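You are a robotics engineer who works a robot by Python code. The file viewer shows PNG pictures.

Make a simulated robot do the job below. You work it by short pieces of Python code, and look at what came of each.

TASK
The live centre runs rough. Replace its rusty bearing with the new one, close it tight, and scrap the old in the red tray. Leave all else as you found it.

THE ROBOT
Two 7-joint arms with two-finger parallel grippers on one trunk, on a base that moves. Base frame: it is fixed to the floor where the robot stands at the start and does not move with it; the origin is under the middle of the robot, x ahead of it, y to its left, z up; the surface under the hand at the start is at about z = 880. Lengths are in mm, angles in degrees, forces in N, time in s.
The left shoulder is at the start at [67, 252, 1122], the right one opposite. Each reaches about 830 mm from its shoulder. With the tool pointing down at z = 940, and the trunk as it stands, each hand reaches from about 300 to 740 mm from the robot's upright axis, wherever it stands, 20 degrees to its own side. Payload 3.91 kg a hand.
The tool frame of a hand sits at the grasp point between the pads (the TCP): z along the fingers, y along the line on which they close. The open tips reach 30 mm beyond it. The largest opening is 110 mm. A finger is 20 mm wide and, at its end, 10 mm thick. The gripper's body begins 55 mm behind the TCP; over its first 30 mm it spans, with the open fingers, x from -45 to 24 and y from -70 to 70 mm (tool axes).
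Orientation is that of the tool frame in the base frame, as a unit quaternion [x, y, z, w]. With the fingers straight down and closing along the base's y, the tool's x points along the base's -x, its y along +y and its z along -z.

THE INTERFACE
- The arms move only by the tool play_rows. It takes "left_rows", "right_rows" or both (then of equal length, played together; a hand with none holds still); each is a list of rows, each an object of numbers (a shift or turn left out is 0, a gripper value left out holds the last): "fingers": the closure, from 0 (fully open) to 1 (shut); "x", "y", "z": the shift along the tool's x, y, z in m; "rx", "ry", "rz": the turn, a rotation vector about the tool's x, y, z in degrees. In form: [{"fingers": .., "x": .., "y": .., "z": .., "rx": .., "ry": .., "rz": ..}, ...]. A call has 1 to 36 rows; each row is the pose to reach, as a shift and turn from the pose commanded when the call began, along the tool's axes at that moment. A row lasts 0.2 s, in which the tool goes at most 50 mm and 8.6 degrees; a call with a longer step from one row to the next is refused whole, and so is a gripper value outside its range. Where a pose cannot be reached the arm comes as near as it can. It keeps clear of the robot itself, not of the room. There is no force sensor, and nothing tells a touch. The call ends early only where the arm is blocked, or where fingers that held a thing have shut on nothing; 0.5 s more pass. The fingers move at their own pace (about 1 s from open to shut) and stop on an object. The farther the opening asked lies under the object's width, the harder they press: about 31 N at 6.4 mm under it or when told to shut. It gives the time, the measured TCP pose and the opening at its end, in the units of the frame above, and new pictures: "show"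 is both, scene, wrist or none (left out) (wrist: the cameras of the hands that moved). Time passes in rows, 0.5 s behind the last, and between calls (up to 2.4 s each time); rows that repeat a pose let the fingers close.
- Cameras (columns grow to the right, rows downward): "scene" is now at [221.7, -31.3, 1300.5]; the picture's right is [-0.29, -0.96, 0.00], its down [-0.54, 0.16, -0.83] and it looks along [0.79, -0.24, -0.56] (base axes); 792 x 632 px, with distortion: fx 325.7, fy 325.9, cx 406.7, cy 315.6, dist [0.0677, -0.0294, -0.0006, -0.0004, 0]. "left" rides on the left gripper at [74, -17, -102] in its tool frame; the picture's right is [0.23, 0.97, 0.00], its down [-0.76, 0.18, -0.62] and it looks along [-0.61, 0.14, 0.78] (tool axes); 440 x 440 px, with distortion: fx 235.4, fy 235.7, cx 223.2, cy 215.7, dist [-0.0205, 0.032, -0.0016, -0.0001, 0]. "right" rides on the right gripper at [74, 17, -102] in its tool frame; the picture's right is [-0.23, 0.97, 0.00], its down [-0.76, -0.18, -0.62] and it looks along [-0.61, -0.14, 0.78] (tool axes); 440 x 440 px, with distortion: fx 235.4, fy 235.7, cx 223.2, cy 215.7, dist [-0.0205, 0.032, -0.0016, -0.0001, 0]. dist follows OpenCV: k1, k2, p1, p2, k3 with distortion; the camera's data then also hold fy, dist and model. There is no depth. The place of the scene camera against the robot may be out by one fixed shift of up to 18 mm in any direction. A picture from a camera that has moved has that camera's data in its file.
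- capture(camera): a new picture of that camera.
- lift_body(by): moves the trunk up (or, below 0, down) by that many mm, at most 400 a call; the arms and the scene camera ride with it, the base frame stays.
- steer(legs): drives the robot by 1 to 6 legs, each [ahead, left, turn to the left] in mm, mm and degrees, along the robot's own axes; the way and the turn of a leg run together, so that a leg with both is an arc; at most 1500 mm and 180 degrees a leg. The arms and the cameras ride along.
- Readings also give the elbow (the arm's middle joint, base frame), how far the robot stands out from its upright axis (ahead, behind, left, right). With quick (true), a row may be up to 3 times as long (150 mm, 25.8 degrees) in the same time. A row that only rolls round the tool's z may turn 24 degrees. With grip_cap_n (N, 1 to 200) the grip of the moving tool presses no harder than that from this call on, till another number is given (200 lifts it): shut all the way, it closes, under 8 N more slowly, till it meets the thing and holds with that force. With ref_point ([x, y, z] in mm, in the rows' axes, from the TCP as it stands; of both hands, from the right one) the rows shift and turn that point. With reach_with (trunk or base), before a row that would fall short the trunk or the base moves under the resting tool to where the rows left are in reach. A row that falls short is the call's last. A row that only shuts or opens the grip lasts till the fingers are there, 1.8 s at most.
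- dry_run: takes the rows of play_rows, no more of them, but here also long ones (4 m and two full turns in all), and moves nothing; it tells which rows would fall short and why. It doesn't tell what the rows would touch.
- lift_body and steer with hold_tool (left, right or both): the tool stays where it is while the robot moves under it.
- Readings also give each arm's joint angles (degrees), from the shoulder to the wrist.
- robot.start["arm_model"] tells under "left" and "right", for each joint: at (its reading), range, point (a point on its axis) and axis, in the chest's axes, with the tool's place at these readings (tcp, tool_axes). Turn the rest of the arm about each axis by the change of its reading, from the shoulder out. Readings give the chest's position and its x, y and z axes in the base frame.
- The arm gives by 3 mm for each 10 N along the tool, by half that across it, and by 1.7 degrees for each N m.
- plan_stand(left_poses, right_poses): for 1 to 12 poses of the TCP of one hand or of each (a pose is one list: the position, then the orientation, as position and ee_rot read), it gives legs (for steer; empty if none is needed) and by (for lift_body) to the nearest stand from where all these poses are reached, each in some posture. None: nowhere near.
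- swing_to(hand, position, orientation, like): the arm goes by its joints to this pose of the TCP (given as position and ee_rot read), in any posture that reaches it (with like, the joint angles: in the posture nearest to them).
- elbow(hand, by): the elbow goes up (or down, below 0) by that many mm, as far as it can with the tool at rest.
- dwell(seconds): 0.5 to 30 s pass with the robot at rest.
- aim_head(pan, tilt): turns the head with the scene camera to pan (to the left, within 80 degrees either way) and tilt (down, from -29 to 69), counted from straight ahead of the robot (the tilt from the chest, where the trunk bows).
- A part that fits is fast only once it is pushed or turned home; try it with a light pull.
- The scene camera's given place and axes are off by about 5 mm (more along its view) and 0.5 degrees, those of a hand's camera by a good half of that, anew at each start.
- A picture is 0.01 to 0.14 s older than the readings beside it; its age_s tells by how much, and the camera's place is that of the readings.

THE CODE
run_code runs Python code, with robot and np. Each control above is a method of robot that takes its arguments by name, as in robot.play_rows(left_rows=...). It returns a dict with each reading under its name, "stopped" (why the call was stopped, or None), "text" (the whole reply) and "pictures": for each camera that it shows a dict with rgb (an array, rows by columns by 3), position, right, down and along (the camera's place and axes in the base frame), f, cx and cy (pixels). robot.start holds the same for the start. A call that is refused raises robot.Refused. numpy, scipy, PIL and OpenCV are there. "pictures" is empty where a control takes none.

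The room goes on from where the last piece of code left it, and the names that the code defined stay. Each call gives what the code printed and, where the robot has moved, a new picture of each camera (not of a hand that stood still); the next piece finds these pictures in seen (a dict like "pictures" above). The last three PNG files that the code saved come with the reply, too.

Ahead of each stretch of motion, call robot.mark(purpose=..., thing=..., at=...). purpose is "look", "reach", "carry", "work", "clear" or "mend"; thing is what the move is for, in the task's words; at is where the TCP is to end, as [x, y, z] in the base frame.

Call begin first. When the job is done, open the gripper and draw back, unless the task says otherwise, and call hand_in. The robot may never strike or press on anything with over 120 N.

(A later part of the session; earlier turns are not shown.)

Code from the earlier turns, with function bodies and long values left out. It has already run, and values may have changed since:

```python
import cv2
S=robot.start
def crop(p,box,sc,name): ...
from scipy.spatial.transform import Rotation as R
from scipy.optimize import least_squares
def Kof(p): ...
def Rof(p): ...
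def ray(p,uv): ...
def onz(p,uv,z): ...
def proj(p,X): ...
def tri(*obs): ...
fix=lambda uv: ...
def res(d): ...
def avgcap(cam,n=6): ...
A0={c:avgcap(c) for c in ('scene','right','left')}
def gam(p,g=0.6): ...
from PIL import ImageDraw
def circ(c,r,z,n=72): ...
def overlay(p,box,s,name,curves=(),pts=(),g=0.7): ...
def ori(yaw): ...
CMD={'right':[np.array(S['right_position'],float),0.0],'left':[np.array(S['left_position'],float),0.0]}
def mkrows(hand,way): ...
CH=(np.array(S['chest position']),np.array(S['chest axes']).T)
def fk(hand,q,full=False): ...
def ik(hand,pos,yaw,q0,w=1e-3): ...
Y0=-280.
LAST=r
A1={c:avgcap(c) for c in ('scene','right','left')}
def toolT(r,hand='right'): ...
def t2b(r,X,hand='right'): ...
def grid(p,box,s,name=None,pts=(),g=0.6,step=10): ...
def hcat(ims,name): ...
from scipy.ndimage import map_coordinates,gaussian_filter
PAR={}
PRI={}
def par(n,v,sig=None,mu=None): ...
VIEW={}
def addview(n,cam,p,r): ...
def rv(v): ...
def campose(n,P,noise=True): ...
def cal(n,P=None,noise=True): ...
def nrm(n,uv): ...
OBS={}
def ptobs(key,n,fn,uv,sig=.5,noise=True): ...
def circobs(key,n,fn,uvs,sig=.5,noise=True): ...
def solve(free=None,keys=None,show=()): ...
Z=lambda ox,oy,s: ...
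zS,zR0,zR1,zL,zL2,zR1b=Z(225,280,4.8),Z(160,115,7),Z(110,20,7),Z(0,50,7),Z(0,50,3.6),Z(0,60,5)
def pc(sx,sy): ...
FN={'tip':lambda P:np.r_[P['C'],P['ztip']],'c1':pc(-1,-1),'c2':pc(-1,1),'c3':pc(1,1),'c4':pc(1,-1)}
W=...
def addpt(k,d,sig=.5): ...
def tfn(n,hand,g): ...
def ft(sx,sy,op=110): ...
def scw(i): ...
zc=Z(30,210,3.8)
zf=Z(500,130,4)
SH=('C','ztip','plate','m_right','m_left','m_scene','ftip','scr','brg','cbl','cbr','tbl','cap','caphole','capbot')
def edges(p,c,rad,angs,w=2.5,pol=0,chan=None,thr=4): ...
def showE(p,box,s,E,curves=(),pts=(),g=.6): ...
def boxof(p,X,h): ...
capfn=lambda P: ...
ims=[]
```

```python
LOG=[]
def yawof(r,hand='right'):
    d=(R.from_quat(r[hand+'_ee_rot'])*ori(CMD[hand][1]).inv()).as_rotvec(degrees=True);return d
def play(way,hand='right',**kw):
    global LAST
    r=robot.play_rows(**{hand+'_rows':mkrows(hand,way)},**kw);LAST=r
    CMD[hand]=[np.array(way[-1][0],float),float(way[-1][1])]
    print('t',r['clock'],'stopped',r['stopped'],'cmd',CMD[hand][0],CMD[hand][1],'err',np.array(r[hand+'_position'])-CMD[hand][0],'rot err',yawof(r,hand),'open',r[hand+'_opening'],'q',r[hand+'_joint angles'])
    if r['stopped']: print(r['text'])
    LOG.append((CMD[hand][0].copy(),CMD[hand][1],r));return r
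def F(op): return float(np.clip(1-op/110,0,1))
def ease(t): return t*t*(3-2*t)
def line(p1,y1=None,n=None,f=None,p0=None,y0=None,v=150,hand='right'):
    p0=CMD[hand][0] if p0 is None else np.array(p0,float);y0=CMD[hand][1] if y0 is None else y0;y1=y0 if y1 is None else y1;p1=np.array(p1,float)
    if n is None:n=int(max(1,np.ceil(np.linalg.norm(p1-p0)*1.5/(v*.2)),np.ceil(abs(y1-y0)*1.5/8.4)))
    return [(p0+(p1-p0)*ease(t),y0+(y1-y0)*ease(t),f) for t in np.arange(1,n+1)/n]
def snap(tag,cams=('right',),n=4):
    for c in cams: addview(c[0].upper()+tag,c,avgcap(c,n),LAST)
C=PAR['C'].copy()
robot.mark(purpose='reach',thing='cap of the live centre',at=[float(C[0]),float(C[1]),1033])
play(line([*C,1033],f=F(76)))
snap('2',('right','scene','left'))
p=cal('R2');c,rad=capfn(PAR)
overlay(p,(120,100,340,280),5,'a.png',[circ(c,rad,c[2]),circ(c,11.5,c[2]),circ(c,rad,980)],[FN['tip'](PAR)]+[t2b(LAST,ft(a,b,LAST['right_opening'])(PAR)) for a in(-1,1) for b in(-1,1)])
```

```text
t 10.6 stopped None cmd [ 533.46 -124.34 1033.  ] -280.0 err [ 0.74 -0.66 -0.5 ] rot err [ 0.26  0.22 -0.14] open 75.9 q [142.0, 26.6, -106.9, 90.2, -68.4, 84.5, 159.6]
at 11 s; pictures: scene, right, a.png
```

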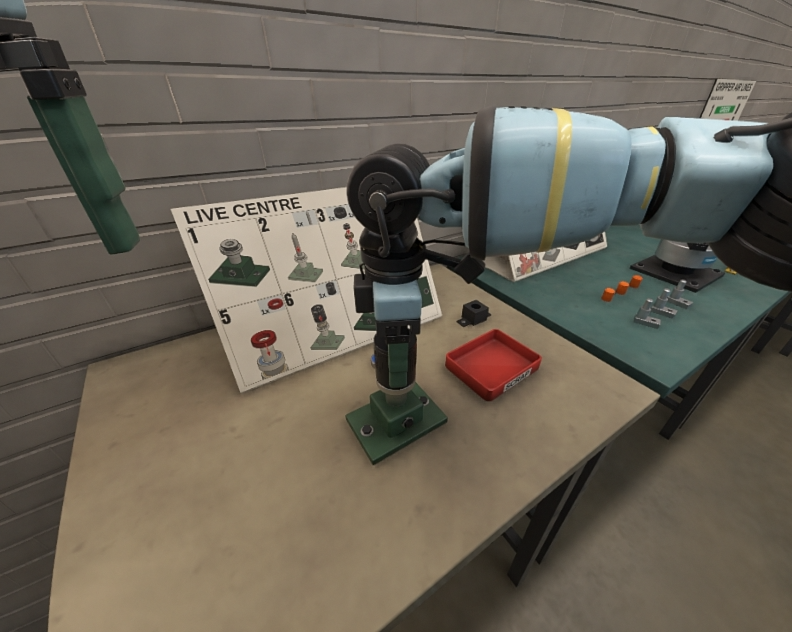

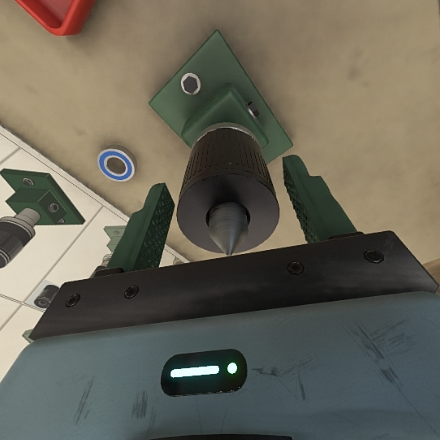

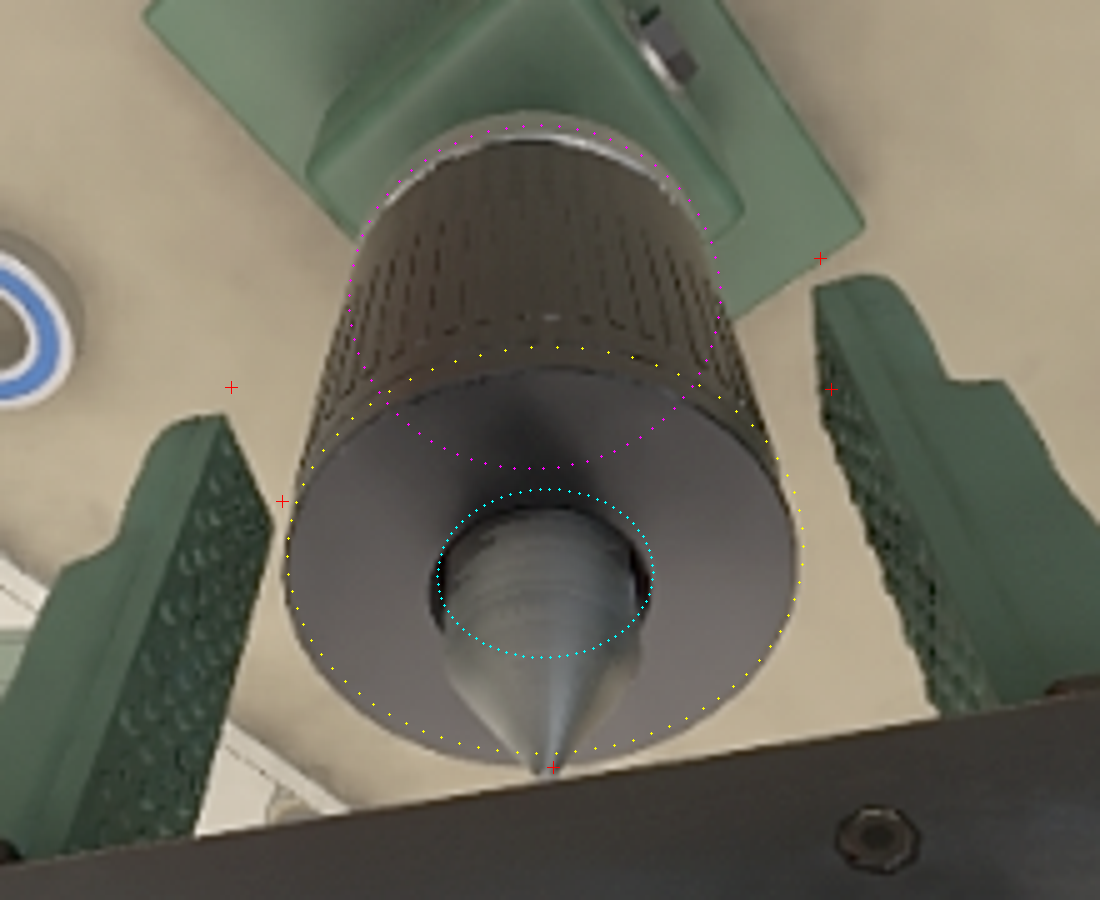

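```python
def rel(p,r):
    t,M=toolT(r);return (np.array(p['position'])-t)@M,R.from_matrix(M.T@Rof(p)).as_rotvec(degrees=True)
for n in('R0','R1','R2'): print(n,rel(VIEW[n]['p'],VIEW[n]['r']),VIEW[n]['p']['position'])
print('seen',rel(seen['right'],LAST),seen['right']['position'])
for i in range(4):
    r=robot.capture(camera='right');print(r.keys(),rel(r['pictures']['right'],LAST))
print(LAST['text'])
```

```text
R0 (array([  75.94,   19.25, -101.56]), array([-27.33, -34.58,  98.51])) [ 290.6 -211.6 1337.5]
R1 (array([  73.37,   18.45, -101.5 ]), array([-27.29, -34.64,  98.7 ])) [ 497.6 -197.5 1256.8]
R2 (array([  72.89,   17.74, -102.9 ]), array([-27.3 , -34.72,  98.75])) [ 504.3 -194.1 1135.2]
seen (array([  72.89,   17.74, -102.9 ]), array([-27.3 , -34.72,  98.75])) [ 504.3 -194.1 1135.2]
dict_keys(['stopped', 'text', 'taken', 'pictures']) (array([  72.89,   17.74, -102.9 ]), array([-27.3 , -34.72,  98.75]))
dict_keys(['stopped', 'text', 'taken', 'pictures']) (array([  72.89,   17.74, -102.9 ]), array([-27.3 , -34.72,  98.75]))
dict_keys(['stopped', 'text', 'taken', 'pictures']) (array([  72.89,   17.74, -102.9 ]), array([-27.3 , -34.72,  98.75]))
dict_keys(['stopped', 'text', 'taken', 'pictures']) (array([  72.89,   17.74, -102.9 ]), array([-27.3 , -34.72,  98.75]))
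clock: 10.6
left_position: [442.9, 120.7, 1252.7]
left_ee_rot: [0.0, 1.0, 0.0, 0.0]
left_opening: 110.0
left_joint angles: [150.9, 25.3, -78.9, 85.6, -59.5, 115.1, -109.7]
left_elbow: [325.7, 368.0, 1296.4]
right_position: [534.2, -125.0, 1032.5]
right_ee_rot: [-0.642, 0.767, 0.003, 0.0]
right_opening: 75.9
right_joint angles: [142.0, 26.6, -106.9, 90.2, -68.4, 84.5, 159.6]
right_elbow: [354.9, -377.1, 1238.1]
right joints allow a turn about the tool's z of: [30.0, -330.0]
trunk travel left (down, up): [-386.0, 129.0]
robot x, y, heading: [2.1, 1.8, -0.3]
stands out: [594.0, 296.0, 440.0, 449.0]
chest position: [48.7, 0.3, 1131.9]
chest axes: [[0.8824, 0.0, -0.4706], [0.0, 1.0, 0.0], [0.4706, 0.0, 0.8824]]
head pan, tilt: [-17.1, 34.1]
at 11 s; pictures: none, as the robot has not moved
```

```python
def fkr(r,hand='right'):
    global CH
    old=CH;CH=(np.array(r['chest position']),np.array(r['chest axes']).T);o=fk(hand,r[hand+'_joint angles']);CH=old;return o
for n,cm in(('R0',None),('R1',[527.1,-127.1,1155]),('R2',[*C,1033])):
    V=VIEW[n];t,M=fkr(V['r']);t2,M2=toolT(V['r'])
    print(n,'cmd',cm,'fk',t,'read',t2,'zaxis',M[:,2]*57.3,M2[:,2]*57.3,'cam rel fk',(V['o']-t)@M,R.from_matrix(M.T@V['R']).as_rotvec(degrees=True))
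for p,r in((A0['left'],S),(A1['left'],A1['r']),(VIEW['L2']['p'],LAST)): print(p['position'],r['left_position'],fkr(r,'left')[0],p['along']*57.3)
for p in(A0['scene'],A1['scene'],VIEW['S2']['p']):print(p['position'],p['along']*57.3)
grid(VIEW['R2']['p'],(0,0,340,290),4.2,'a.png',step=20)
hcat([grid(VIEW[n]['p'],(280,240,400,290),4) for n in('R0','R1','R2')],'b.png')
```

```text
R0 cmd None fk [ 365.31 -229.99 1236.69] read [ 366.5 -230.8 1235.9] zaxis [  0.12   0.06 -57.3 ] [  0.     0.11 -57.3 ] cam rel fk [  74.5    18.52 -100.94] [-27.24 -34.49  98.67]
R1 cmd [527.1, -127.1, 1155] fk [ 526.9  -127.15 1155.54] read [ 527.7 -127.8 1155.5] zaxis [ -0.15   0.34 -57.3 ] [ -0.22   0.26 -57.3 ] cam rel fk [  73.74   17.34 -101.6 ] [-27.27 -34.5   98.65]
R2 cmd [np.float64(533.4552255514493), np.float64(-124.33978512817683), 1033] fk [ 533.34 -124.2  1032.81] read [ 534.2 -125.  1032.5] zaxis [ -0.14   0.27 -57.3 ] [ -0.22   0.26 -57.3 ] cam rel fk [  73.51   16.52 -102.65] [-27.36 -34.61  98.71]
[ 369.7  103.2 1355.2] [443.0, 120.7, 1252.6] [ 442.52  121.11 1251.97] [ 34.79   8.17 -44.79]
[ 369.6  103.  1355.3] [442.9, 120.5, 1252.6] [ 442.73  120.67 1251.67] [ 34.8    8.17 -44.78]
[ 369.6  103.3 1355.3] [442.9, 120.7, 1252.7] [ 442.63  120.8  1251.76] [ 34.8    8.16 -44.78]
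[ 221.7  -31.3 1300.5] [ 45.36 -13.92 -32.13]
[ 221.6  -31.4 1300.8] [ 45.36 -13.91 -32.13]
[ 221.6  -31.2 1300.8] [ 45.36 -13.92 -32.13]
at 11 s; pictures: a.png, b.png
```

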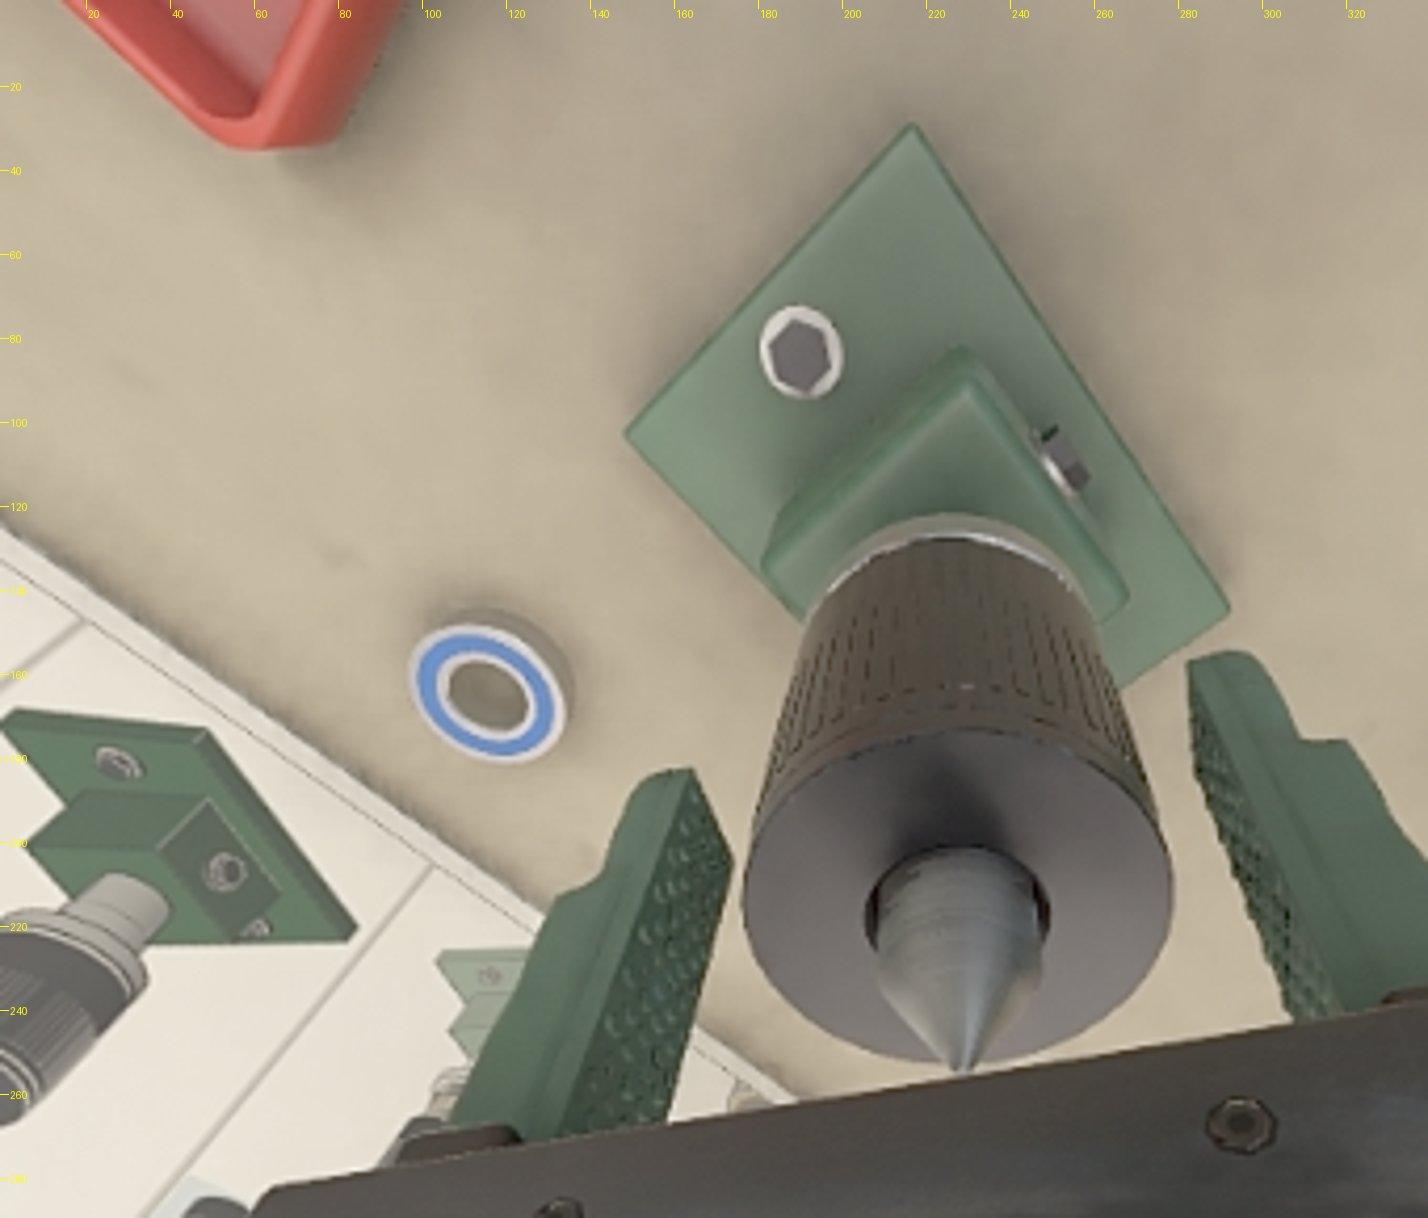

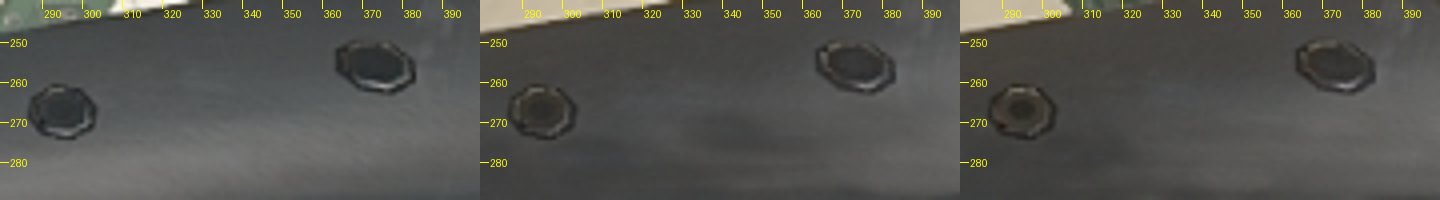

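```python
BIAS={'right':np.array([.9,-.75,-.3]),'left':np.array([.3,-.2,.8])}
def toolT(r,hand='right'):
    t,M=fkr(r,hand);t2=np.array(r[hand+'_position'])-BIAS[hand]
    return (t+t2)/2,R.concatenate([R.from_matrix(M),R.from_quat(r[hand+'_ee_rot'])]).mean().as_matrix()
MNT={'right':(np.array([74,17.3,-101.8]),rv([-27.29,-34.55,98.68])),'left':(np.array([74,-17.3,-101.8]),toolT(S,'left')[1].T@Rof(A0['left']))}
def addview(n,cam,p,r):
    if cam=='scene': o,M=np.array(p['position'],float),Rof(p)
    else:
        t,T=toolT(r,cam);o,M=t+T@MNT[cam][0],T@MNT[cam][1]
    VIEW[n]=dict(cam=cam,p=p,r=r,R=M,o=o);par('n_'+n,np.zeros(6),[.3]*3+[.08]*3)
for n,V in list(VIEW.items()): addview(n,V['cam'],V['p'],V['r'])
for (sx,sy),uv in {(1,-1):(141.2,187.4),(-1,-1):(152.6,209.2),(1,1):(309.6,150.9),(-1,1):(309.6,178.1)}.items(): ptobs(('ft',sx,sy),'R0',tfn('R0','right',ft(sx,sy)),uv,.4,False)
for (sx,sy),uv in {(1,-1):zL2(468,321),(-1,-1):zL2(471,425),(1,1):zL2(1124,468),(-1,1):zL2(1078,550)}.items(): ptobs(('ft',sx,sy),'L0',tfn('L0','left',ft(sx,sy)),uv,.5,False)
for i,uv in enumerate([zc(162,343),zc(385,311),zc(1009,220),zc(1306,177)]): ptobs(('scr',i),'R0',tfn('R0','right',scw(i)),uv,.5,False)
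for i,uv in enumerate([zL2(148,714),zL2(494,766),zL2(1194,871),zL2(1442,909)]): ptobs(('scr',i),'L0',tfn('L0','left',scw(i)),uv,.5,False)
ptobs(('ftS',-1),'S0',tfn('S0','right',ft(-1,-1)),zf(685,481),1.);ptobs(('ftS',1),'S0',tfn('S0','right',ft(1,-1)),zf(795,525),1.)
z2=Z(0,0,4.2)
for (sx,sy),uv in {(1,-1):z2(692,767),(-1,-1):z2(735,860),(1,1):z2(1186,662)}.items(): ptobs(('ft',sx,sy),'R2',tfn('R2','right',ft(sx,sy,76)),uv,.4,False)
for k,uv in {'c1':z2(913,124),'c2':z2(1231,609),'c4':z2(623,435),'boltR':z2(800,357),'brg':z2(487,694),'fin':z2(358,936)}.items(): addpt(k,{'R2':uv})
def used(): 
    vs={k[1] for k in OBS};return [k for k in PAR if k not in SKIP and (not k.startswith('n_') or k[2:] in vs)]
SKIP={'caphole','capbot'}
solve(free=used(),show=('C','cap'))
p=cal('R2');c,rad=capfn(PAR);E=edges(p,c,rad,np.r_[np.arange(0,50,5),np.arange(90,360,5)],3,thr=3);circobs('captop','R2',capfn,E)
botfn=lambda P:(np.r_[P['C'],P['capbot']],P['cap'][0]);holefn=lambda P:(np.r_[P['C'],P['cap'][1]],P['caphole'][0])
E2=edges(p,*botfn(PAR),np.arange(200,300,5),3,pol=1);circobs('capbot','R2',botfn,E2)
E3=edges(p,*holefn(PAR),np.r_[np.arange(140,200,8),np.arange(300,355,8)],2,pol=1);circobs('caphole','R2',holefn,E3)
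SKIP=set();solve(free=used(),show=SH+('n_R0','n_R1','n_R2'))
p=cal('R2');c,rad=capfn(PAR)
showE(p,(120,100,340,280),5,np.r_[E,E2,E3],[circ(c,rad,c[2])],[FN['tip'](PAR)]).save('a.png')
t,M=toolT(LAST);print('tool',t,'cap top in tool',(c-t-PAR['n_R2'][:3])@M)
```

```text
cost 85.8 n 372 par 97 big: [(('captop', 'L0'), 2.4)]
C [ 531.74 -124.75] +- [0.35 0.36]
cap [  27.31 1041.95] +- [0.11 1.2 ]
cost 117.6 n 471 par 99 big: [(('captop', 'L0'), 2.4), (('captop', 'R2'), 2.5)]
m_right [-0.92 -1.07 -6.58 -0.18  0.09  0.22] +- [0.25 0.63 1.04 0.09 0.09 0.07]
m_left [ 1.09  2.37  4.51 -0.32 -0.17 -0.3 ] +- [0.24 0.63 1.   0.1  0.09 0.07]
m_scene [11.06 -0.53 -0.46 -0.57  0.27 -0.44] +- [1.2  1.27 0.92 0.16 0.16 0.13]
n_R0 [-0.07  0.03  0.   -0.01 -0.02  0.05] +- [0.29 0.28 0.29 0.07 0.07 0.08]
n_R1 [-0.05  0.06 -0.12 -0.02  0.04  0.  ] +- [0.24 0.24 0.29 0.07 0.07 0.07]
C [ 531.71 -124.73] +- [0.29 0.36]
ztip [1068.84] +- [1.21]
plate [ 16.12  44.17  64.03 890.09] +- [0.17 0.22 0.26 1.49]
cap [  27.28 1042.06] +- [0.1  1.14]
caphole [11.85] +- [0.1]
capbot [980.] +- [1.35]
cbl [657.29 106.05 885.1 ] +- [1.46 1.09 2.26]
cbr [ 769.23 -297.06  886.79] +- [2.72 1.73 2.89]
brg [ 663.27 -134.57  892.99] +- [2.6  1.13 4.4 ]
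tbl [818.35 373.83 872.9 ] +- [6.41 4.29 5.52]
ftip [ 9.42  0.72 30.16] +- [0.11 0.26 0.95]
scr [ 22.89 -63.71  25.26  46.07] +- [0.48 1.07 0.27 0.47]
n_R2 [ 0.17 -0.03  0.08  0.02 -0.04 -0.04] +- [0.24 0.25 0.28 0.07 0.07 0.08]
tool [ 533.32 -124.23 1032.8 ] cap top in tool [ 0.74  1.7  -9.17]
at 11 s; pictures: a.png
```

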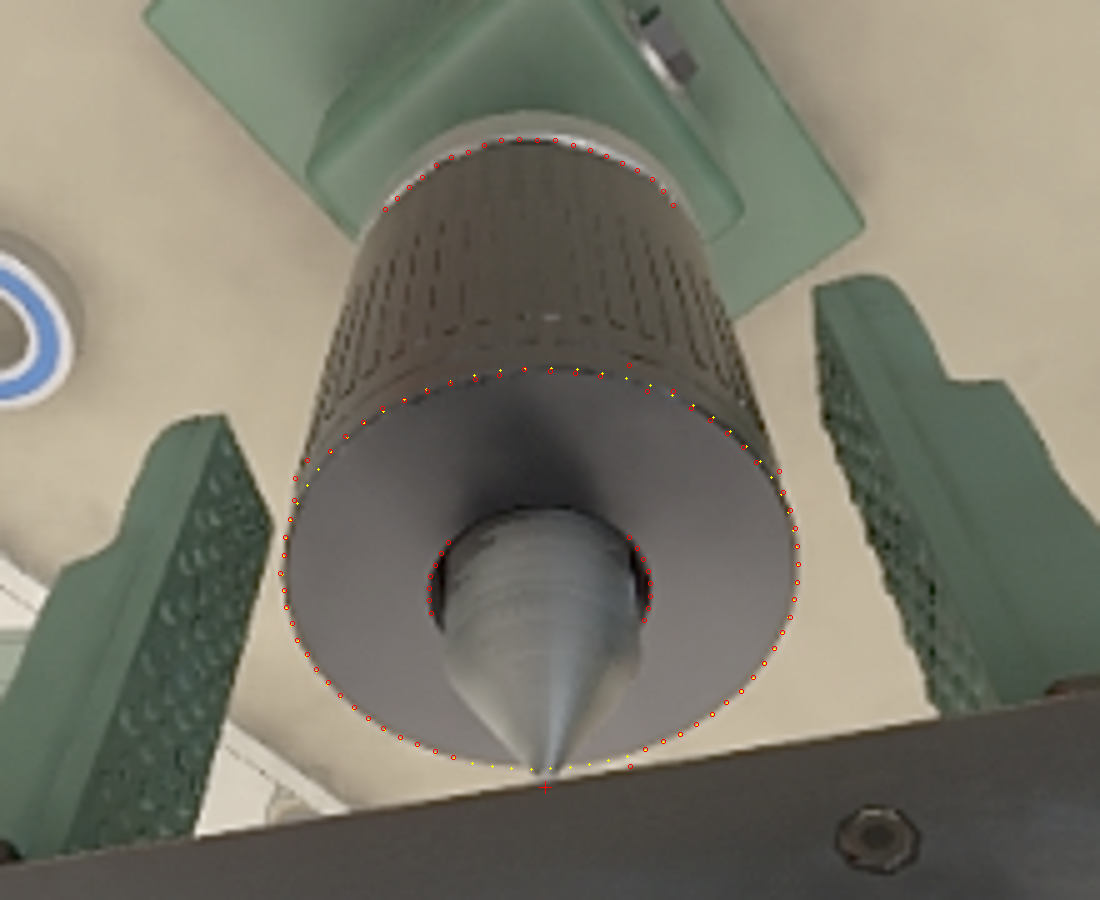

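```python
C=PAR['C'].copy()
play([([*C,1033],Y0,F(64)),([*C,1033],Y0,1.)])
snap('3',('right',),3)
robot.mark(purpose='work',thing='cap of the live centre (unscrew)',at=[float(C[0]),float(C[1]),1033])
play([([*C,1033],Y0+a) for a in(4,12,24,38,52,66,78,86,90)])
snap('4',('right','scene'),3)
hcat([grid(VIEW[n]['p'],(150,100,310,270),5) for n in('R3','R4')],'a.png')
for n in('R2','R3','R4'):print(toolT(VIEW[n]['r'])[0])
```

```text
t 11.6 stopped None cmd [ 531.71 -124.73 1033.  ] -280.0 err [ 1.09  0.03 -0.3 ] rot err [ 0.42  0.21 -0.14] open 54.5 q [142.1, 26.7, -106.8, 90.6, -68.4, 84.5, 159.8]
t 13.8 stopped None cmd [ 531.71 -124.73 1033.  ] -190.0 err [-0.11 -0.17  0.5 ] rot err [-0.1   0.12  0.13] open 54.5 q [136.1, 27.9, -98.2, 90.6, -73.9, 90.4, 71.5]
[ 533.32 -124.23 1032.8 ]
[ 531.82 -123.77 1033.18]
[ 530.83 -124.4  1033.54]
at 14 s; pictures: scene, right, a.png
```

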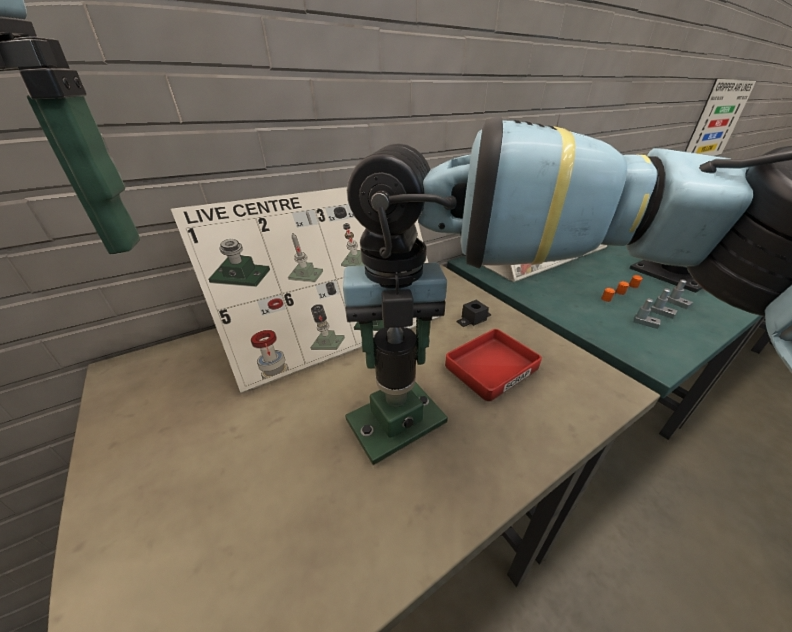

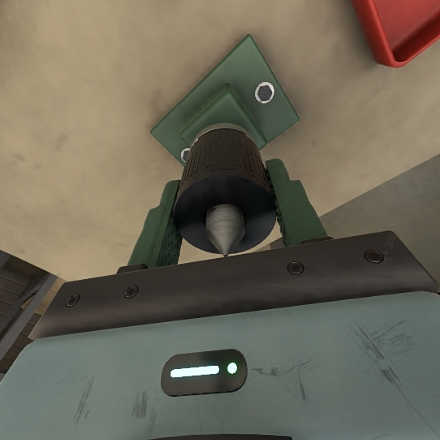

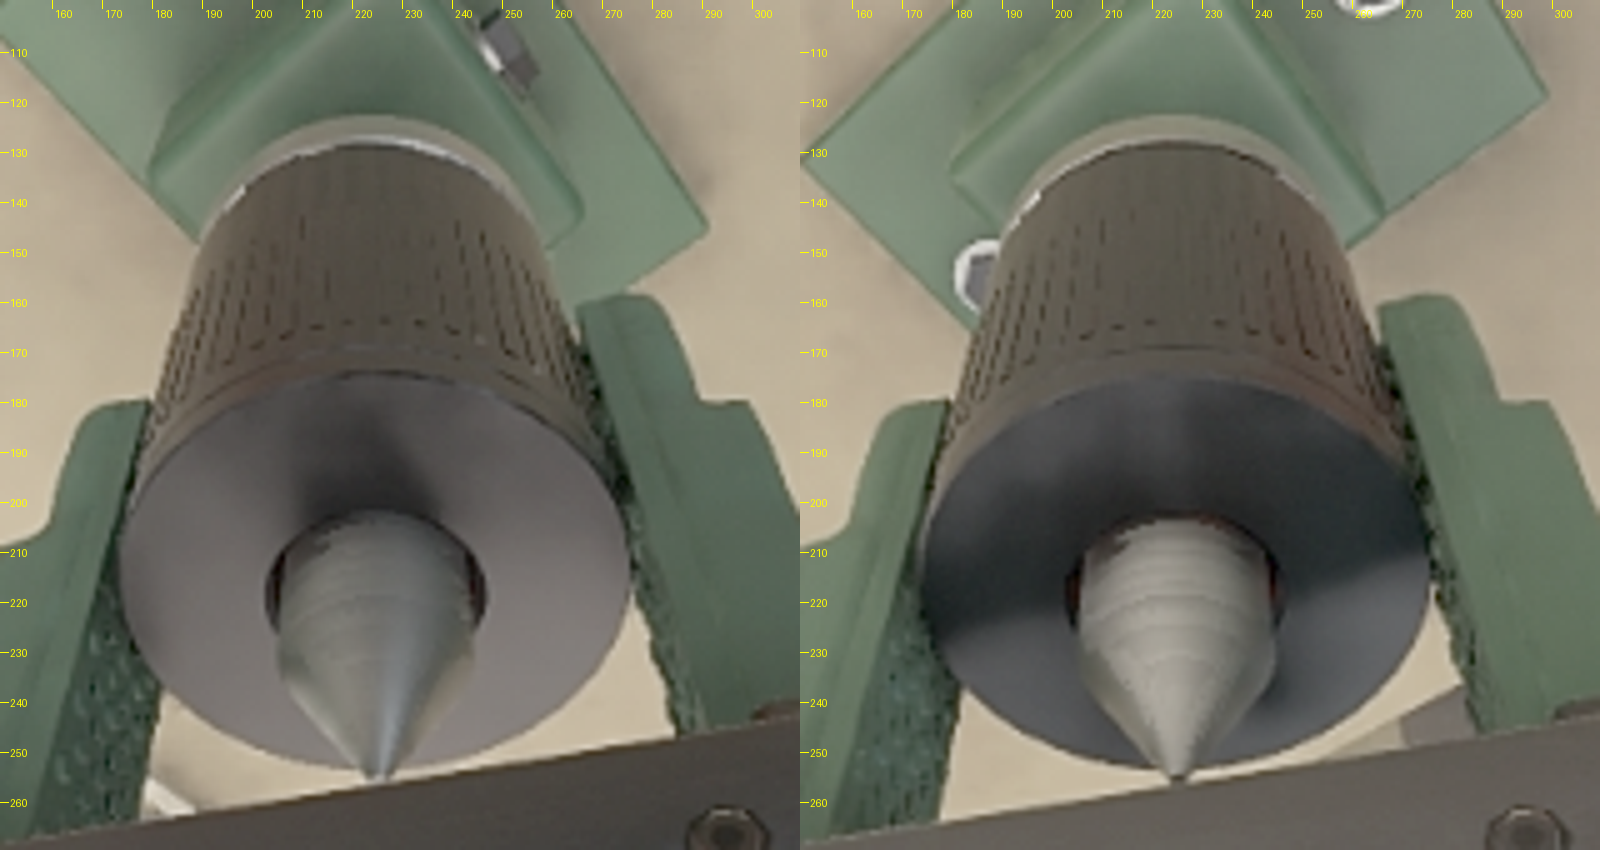

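```python
def onaxis(z,yaw,off=(0,0),c=None):
    c=C if c is None else c
    return np.array([c[0],c[1],z])-ori(yaw).apply([off[0],off[1],0])
def ramp(total,vmax=20,acc=7):
    n=3
    while True:
        v=np.minimum(np.minimum(np.arange(1,n+1),np.arange(n,0,-1))*acc,vmax).astype(float)
        if v.sum()>=abs(total):return np.cumsum(v)/v.sum()
        n+=1
def turn(y1,z1,off=(0,0),vmax=20,y0=None,z0=None,f=None):
    y0=CMD['right'][1] if y0 is None else y0;z0=CMD['right'][0][2] if z0 is None else z0
    return [(onaxis(z0+(z1-z0)*t,y0+(y1-y0)*t,off),y0+(y1-y0)*t,f) for t in ramp(y1-y0,vmax)]
way=turn(45,1037.5,(.8,0))
print(robot.dry_run(right_rows=mkrows('right',way))['text'])
try:
    play(way)
    snap('5',('right','scene','left'),3)
    print(toolT(LAST)[0])
    hcat([grid(VIEW[n]['p'],(150,100,310,270),5) for n in('R4','R5')],'a.png')
    hcat([grid(VIEW[n]['p'],(360,320,430,410),7) for n in('S2','S4','S5')],'b.png')
except robot.Refused as e: print('refused',e)
```

```text
every row is in reach
t 16.9 stopped None cmd [ 532.28 -124.16 1037.5 ] 45.0 err [ 0.52  0.76 -3.7 ] rot err [ 0.3  -0.12 -0.08] open 54.5 q [126.7, 28.2, -84.7, 90.8, -82.2, 98.9, -161.2]
[ 532.51 -123.99 1033.71]
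at 17 s; pictures: scene, right, a.png, b.png
```

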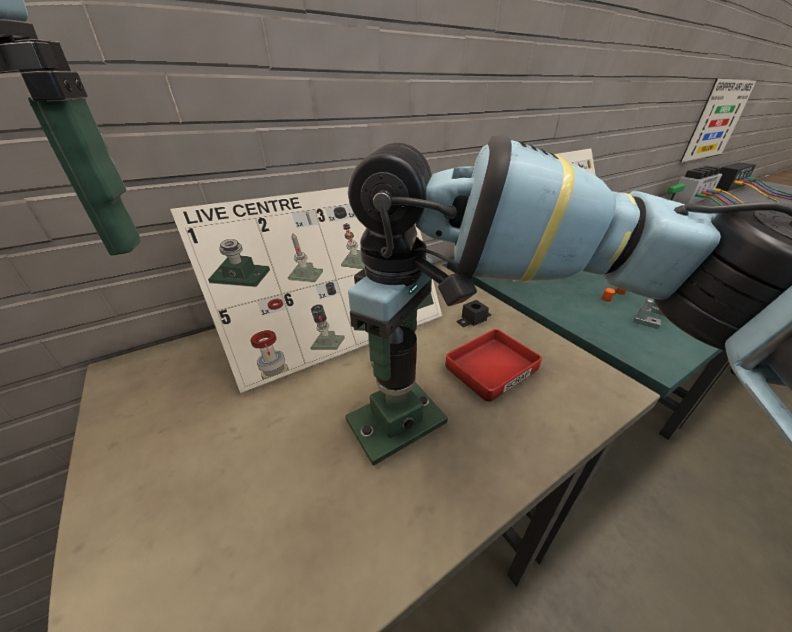

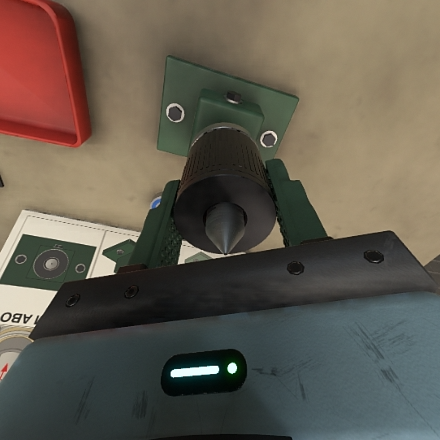

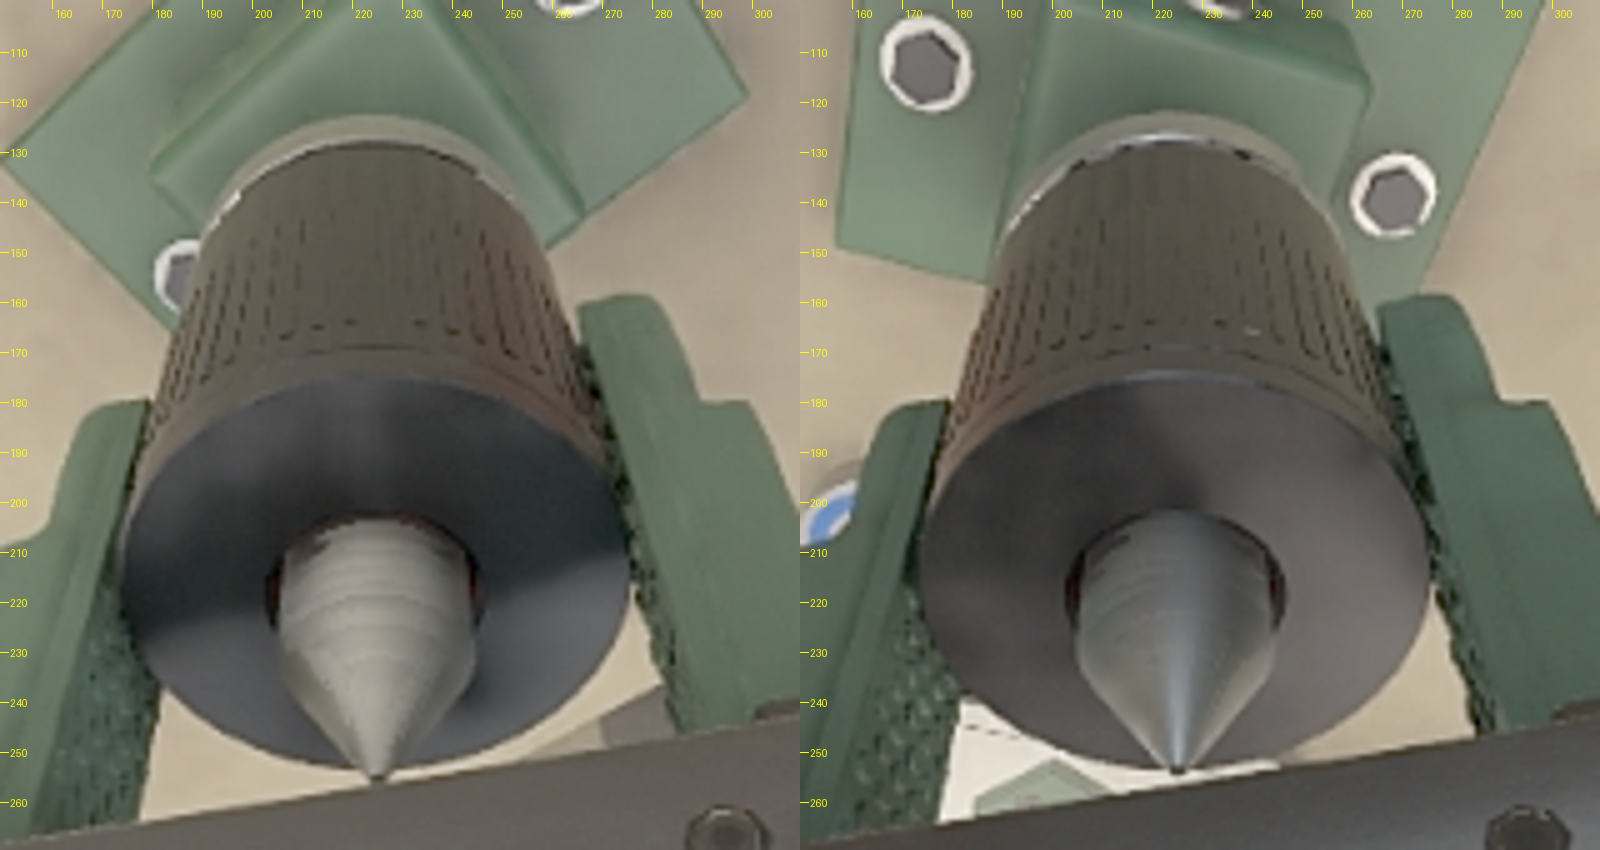

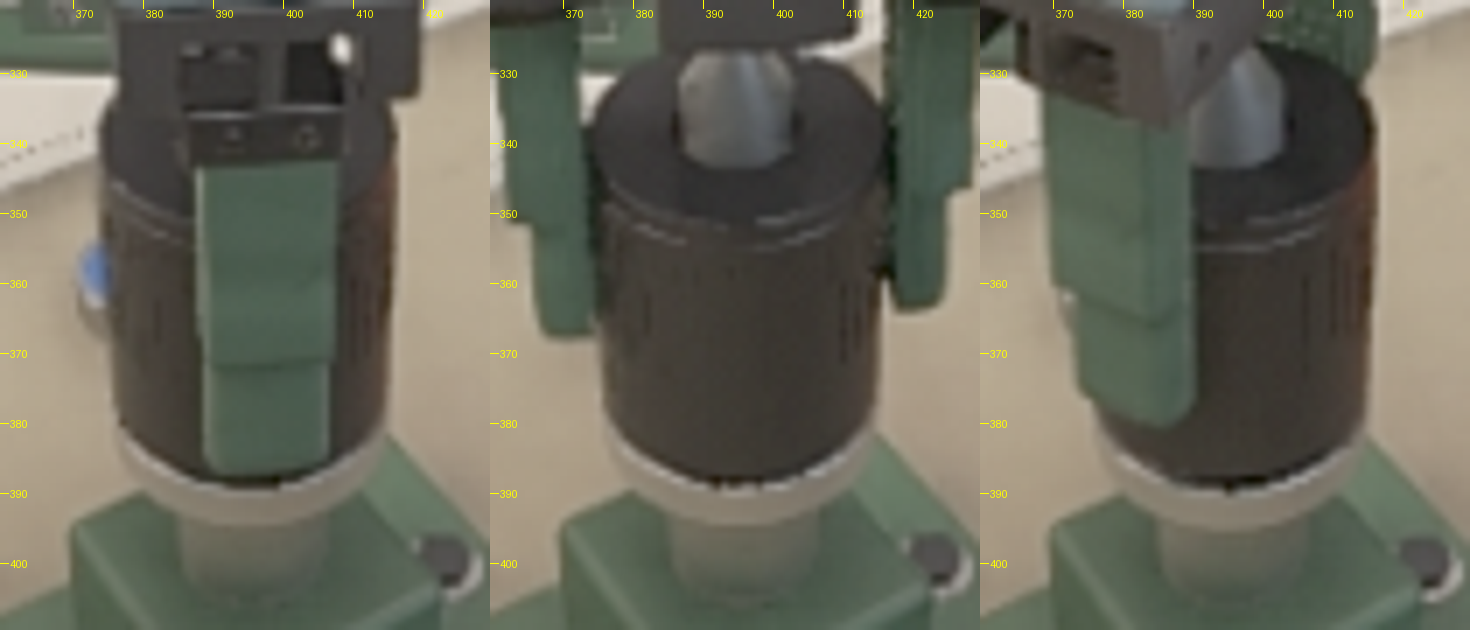

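```python
print(LAST['text'])
robot.mark(purpose='reach',thing='cap of the live centre (new grip to unscrew further)',at=[float(C[0]),float(C[1]),1034])
way=[(onaxis(1034.2,45,(.8,0)),45,F(70))]+[(onaxis(1034.2,45,(.8,0)),45,F(70))]+turn(-280,1034.2,(0,0),vmax=23.5,z0=1034.2)
play(way)
snap('6',('right','scene','left'),3)
print(toolT(LAST)[0]);print(LAST['text'])
def fitcircle(n,c,rad,angs,free=(0,1),w=2.5,**kw):
    p=cal(n);c=np.array(c,float);x=np.r_[c,rad]
    for it in range(2):
        E=edges(p,x[:3],x[3],angs,w if it==0 else 1.5,**kw);o=p['position'];d=np.c_[nrm(n,E),np.ones(len(E))]@Rof(p).T
        def f(v):
            y=x.copy();y[list(free)]=v;X=o+d*((y[2]-o[2])/d[:,2])[:,None];return np.linalg.norm(X[:,:2]-y[:2],axis=1)-y[3]
        r=least_squares(f,x[list(free)],loss='soft_l1',f_scale=.15);x[list(free)]=r.x
    return x,E,float(np.median(np.abs(r.fun)))
for n in('R2','R3','R4','R5','R6'):
    x,E,e=fitcircle(n,[*C,1042.5],PAR['cap'][0],np.arange(0,360,4),(0,1,2));t,M=toolT(VIEW[n]['r']);print(n,x,len(E),round(e,2),'in tool',(x[:3]-t)@M)
hcat([grid(VIEW[n]['p'],(130,20,310,270),4.4) for n in('R4','R5')],'a.png')
hcat([grid(VIEW[n]['p'],(150,100,310,270),5) for n in('R3','R6')],'b.png')
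```

```text
clock: 16.9
left_position: [444.6, 119.9, 1250.1]
left_ee_rot: [0.0, 1.0, 0.0, 0.0]
left_opening: 110.0
left_joint angles: [150.8, 25.4, -79.0, 85.7, -59.5, 115.1, -109.7]
left_elbow: [325.7, 368.0, 1296.4]
right_position: [532.8, -123.4, 1033.8]
right_ee_rot: [-0.382, 0.924, 0.002, 0.002]
right_opening: 54.5
right_joint angles: [126.7, 28.2, -84.7, 90.8, -82.2, 98.9, -161.2]
right_elbow: [374.4, -386.5, 1170.9]
right joints allow a turn about the tool's z of: [340.0, -10.0]
trunk travel left (down, up): [-386.0, 129.0]
robot x, y, heading: [2.1, 1.8, -0.3]
stands out: [589.0, 295.0, 440.0, 451.0]
chest position: [50.2, -1.0, 1130.6]
chest axes: [[0.8823, 0.0, -0.4707], [0.0, 1.0, 0.0002], [0.4707, -0.0002, 0.8823]]
head pan, tilt: [-17.1, 34.1]
t 21.0 stopped None cmd [ 531.71 -124.73 1034.2 ] -280.0 err [ 0.09 -0.77 -1.6 ] rot err [ 0.06 -0.25 -0.14] open 69.8 q [142.6, 26.8, -107.1, 91.0, -68.5, 84.4, 159.9]
[ 530.9  -124.65 1033.5 ]
clock: 21.0
left_position: [443.9, 120.3, 1250.2]
left_ee_rot: [0.0, 1.0, 0.0, 0.0]
left_opening: 110.0
left_joint angles: [150.9, 25.3, -78.9, 85.6, -59.5, 115.2, -109.7]
left_elbow: [329.1, 369.1, 1296.1]
right_position: [531.8, -125.5, 1032.6]
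right_ee_rot: [-0.642, 0.767, -0.001, 0.002]
right_opening: 69.8
right_joint angles: [142.6, 26.8, -107.1, 91.0, -68.5, 84.4, 159.9]
right_elbow: [354.3, -376.3, 1242.7]
right joints allow a turn about the tool's z of: [30.0, -330.0]
trunk travel left (down, up): [-386.0, 129.0]
robot x, y, heading: [2.1, 1.8, -0.3]
stands out: [591.0, 296.0, 440.0, 451.0]
chest position: [48.5, 0.5, 1131.0]
chest axes: [[0.8822, 0.0, -0.4709], [0.0, 1.0, 0.0], [0.4709, 0.0, 0.8822]]
head pan, tilt: [-17.1, 34.1]
R2 [ 531.74 -124.63 1041.88   27.28] 90 0.15 in tool [ 0.64  1.52 -9.07]
R3 [ 531.71 -124.42 1042.23   27.28] 89 0.19 in tool [ 0.6   0.03 -9.06]
R4 [ 530.79 -124.39 1042.05   27.28] 89 0.13 in tool [-0.07  0.01 -8.51]
R5 [ 531.87 -124.63 1043.05   27.28] 89 0.18 in tool [ 0.86  0.   -9.35]
R6 [ 531.21 -124.54 1042.46   27.28] 85 0.16 in tool [-0.18 -0.33 -8.96]
at 21 s; pictures: scene, right, a.png, b.png
```

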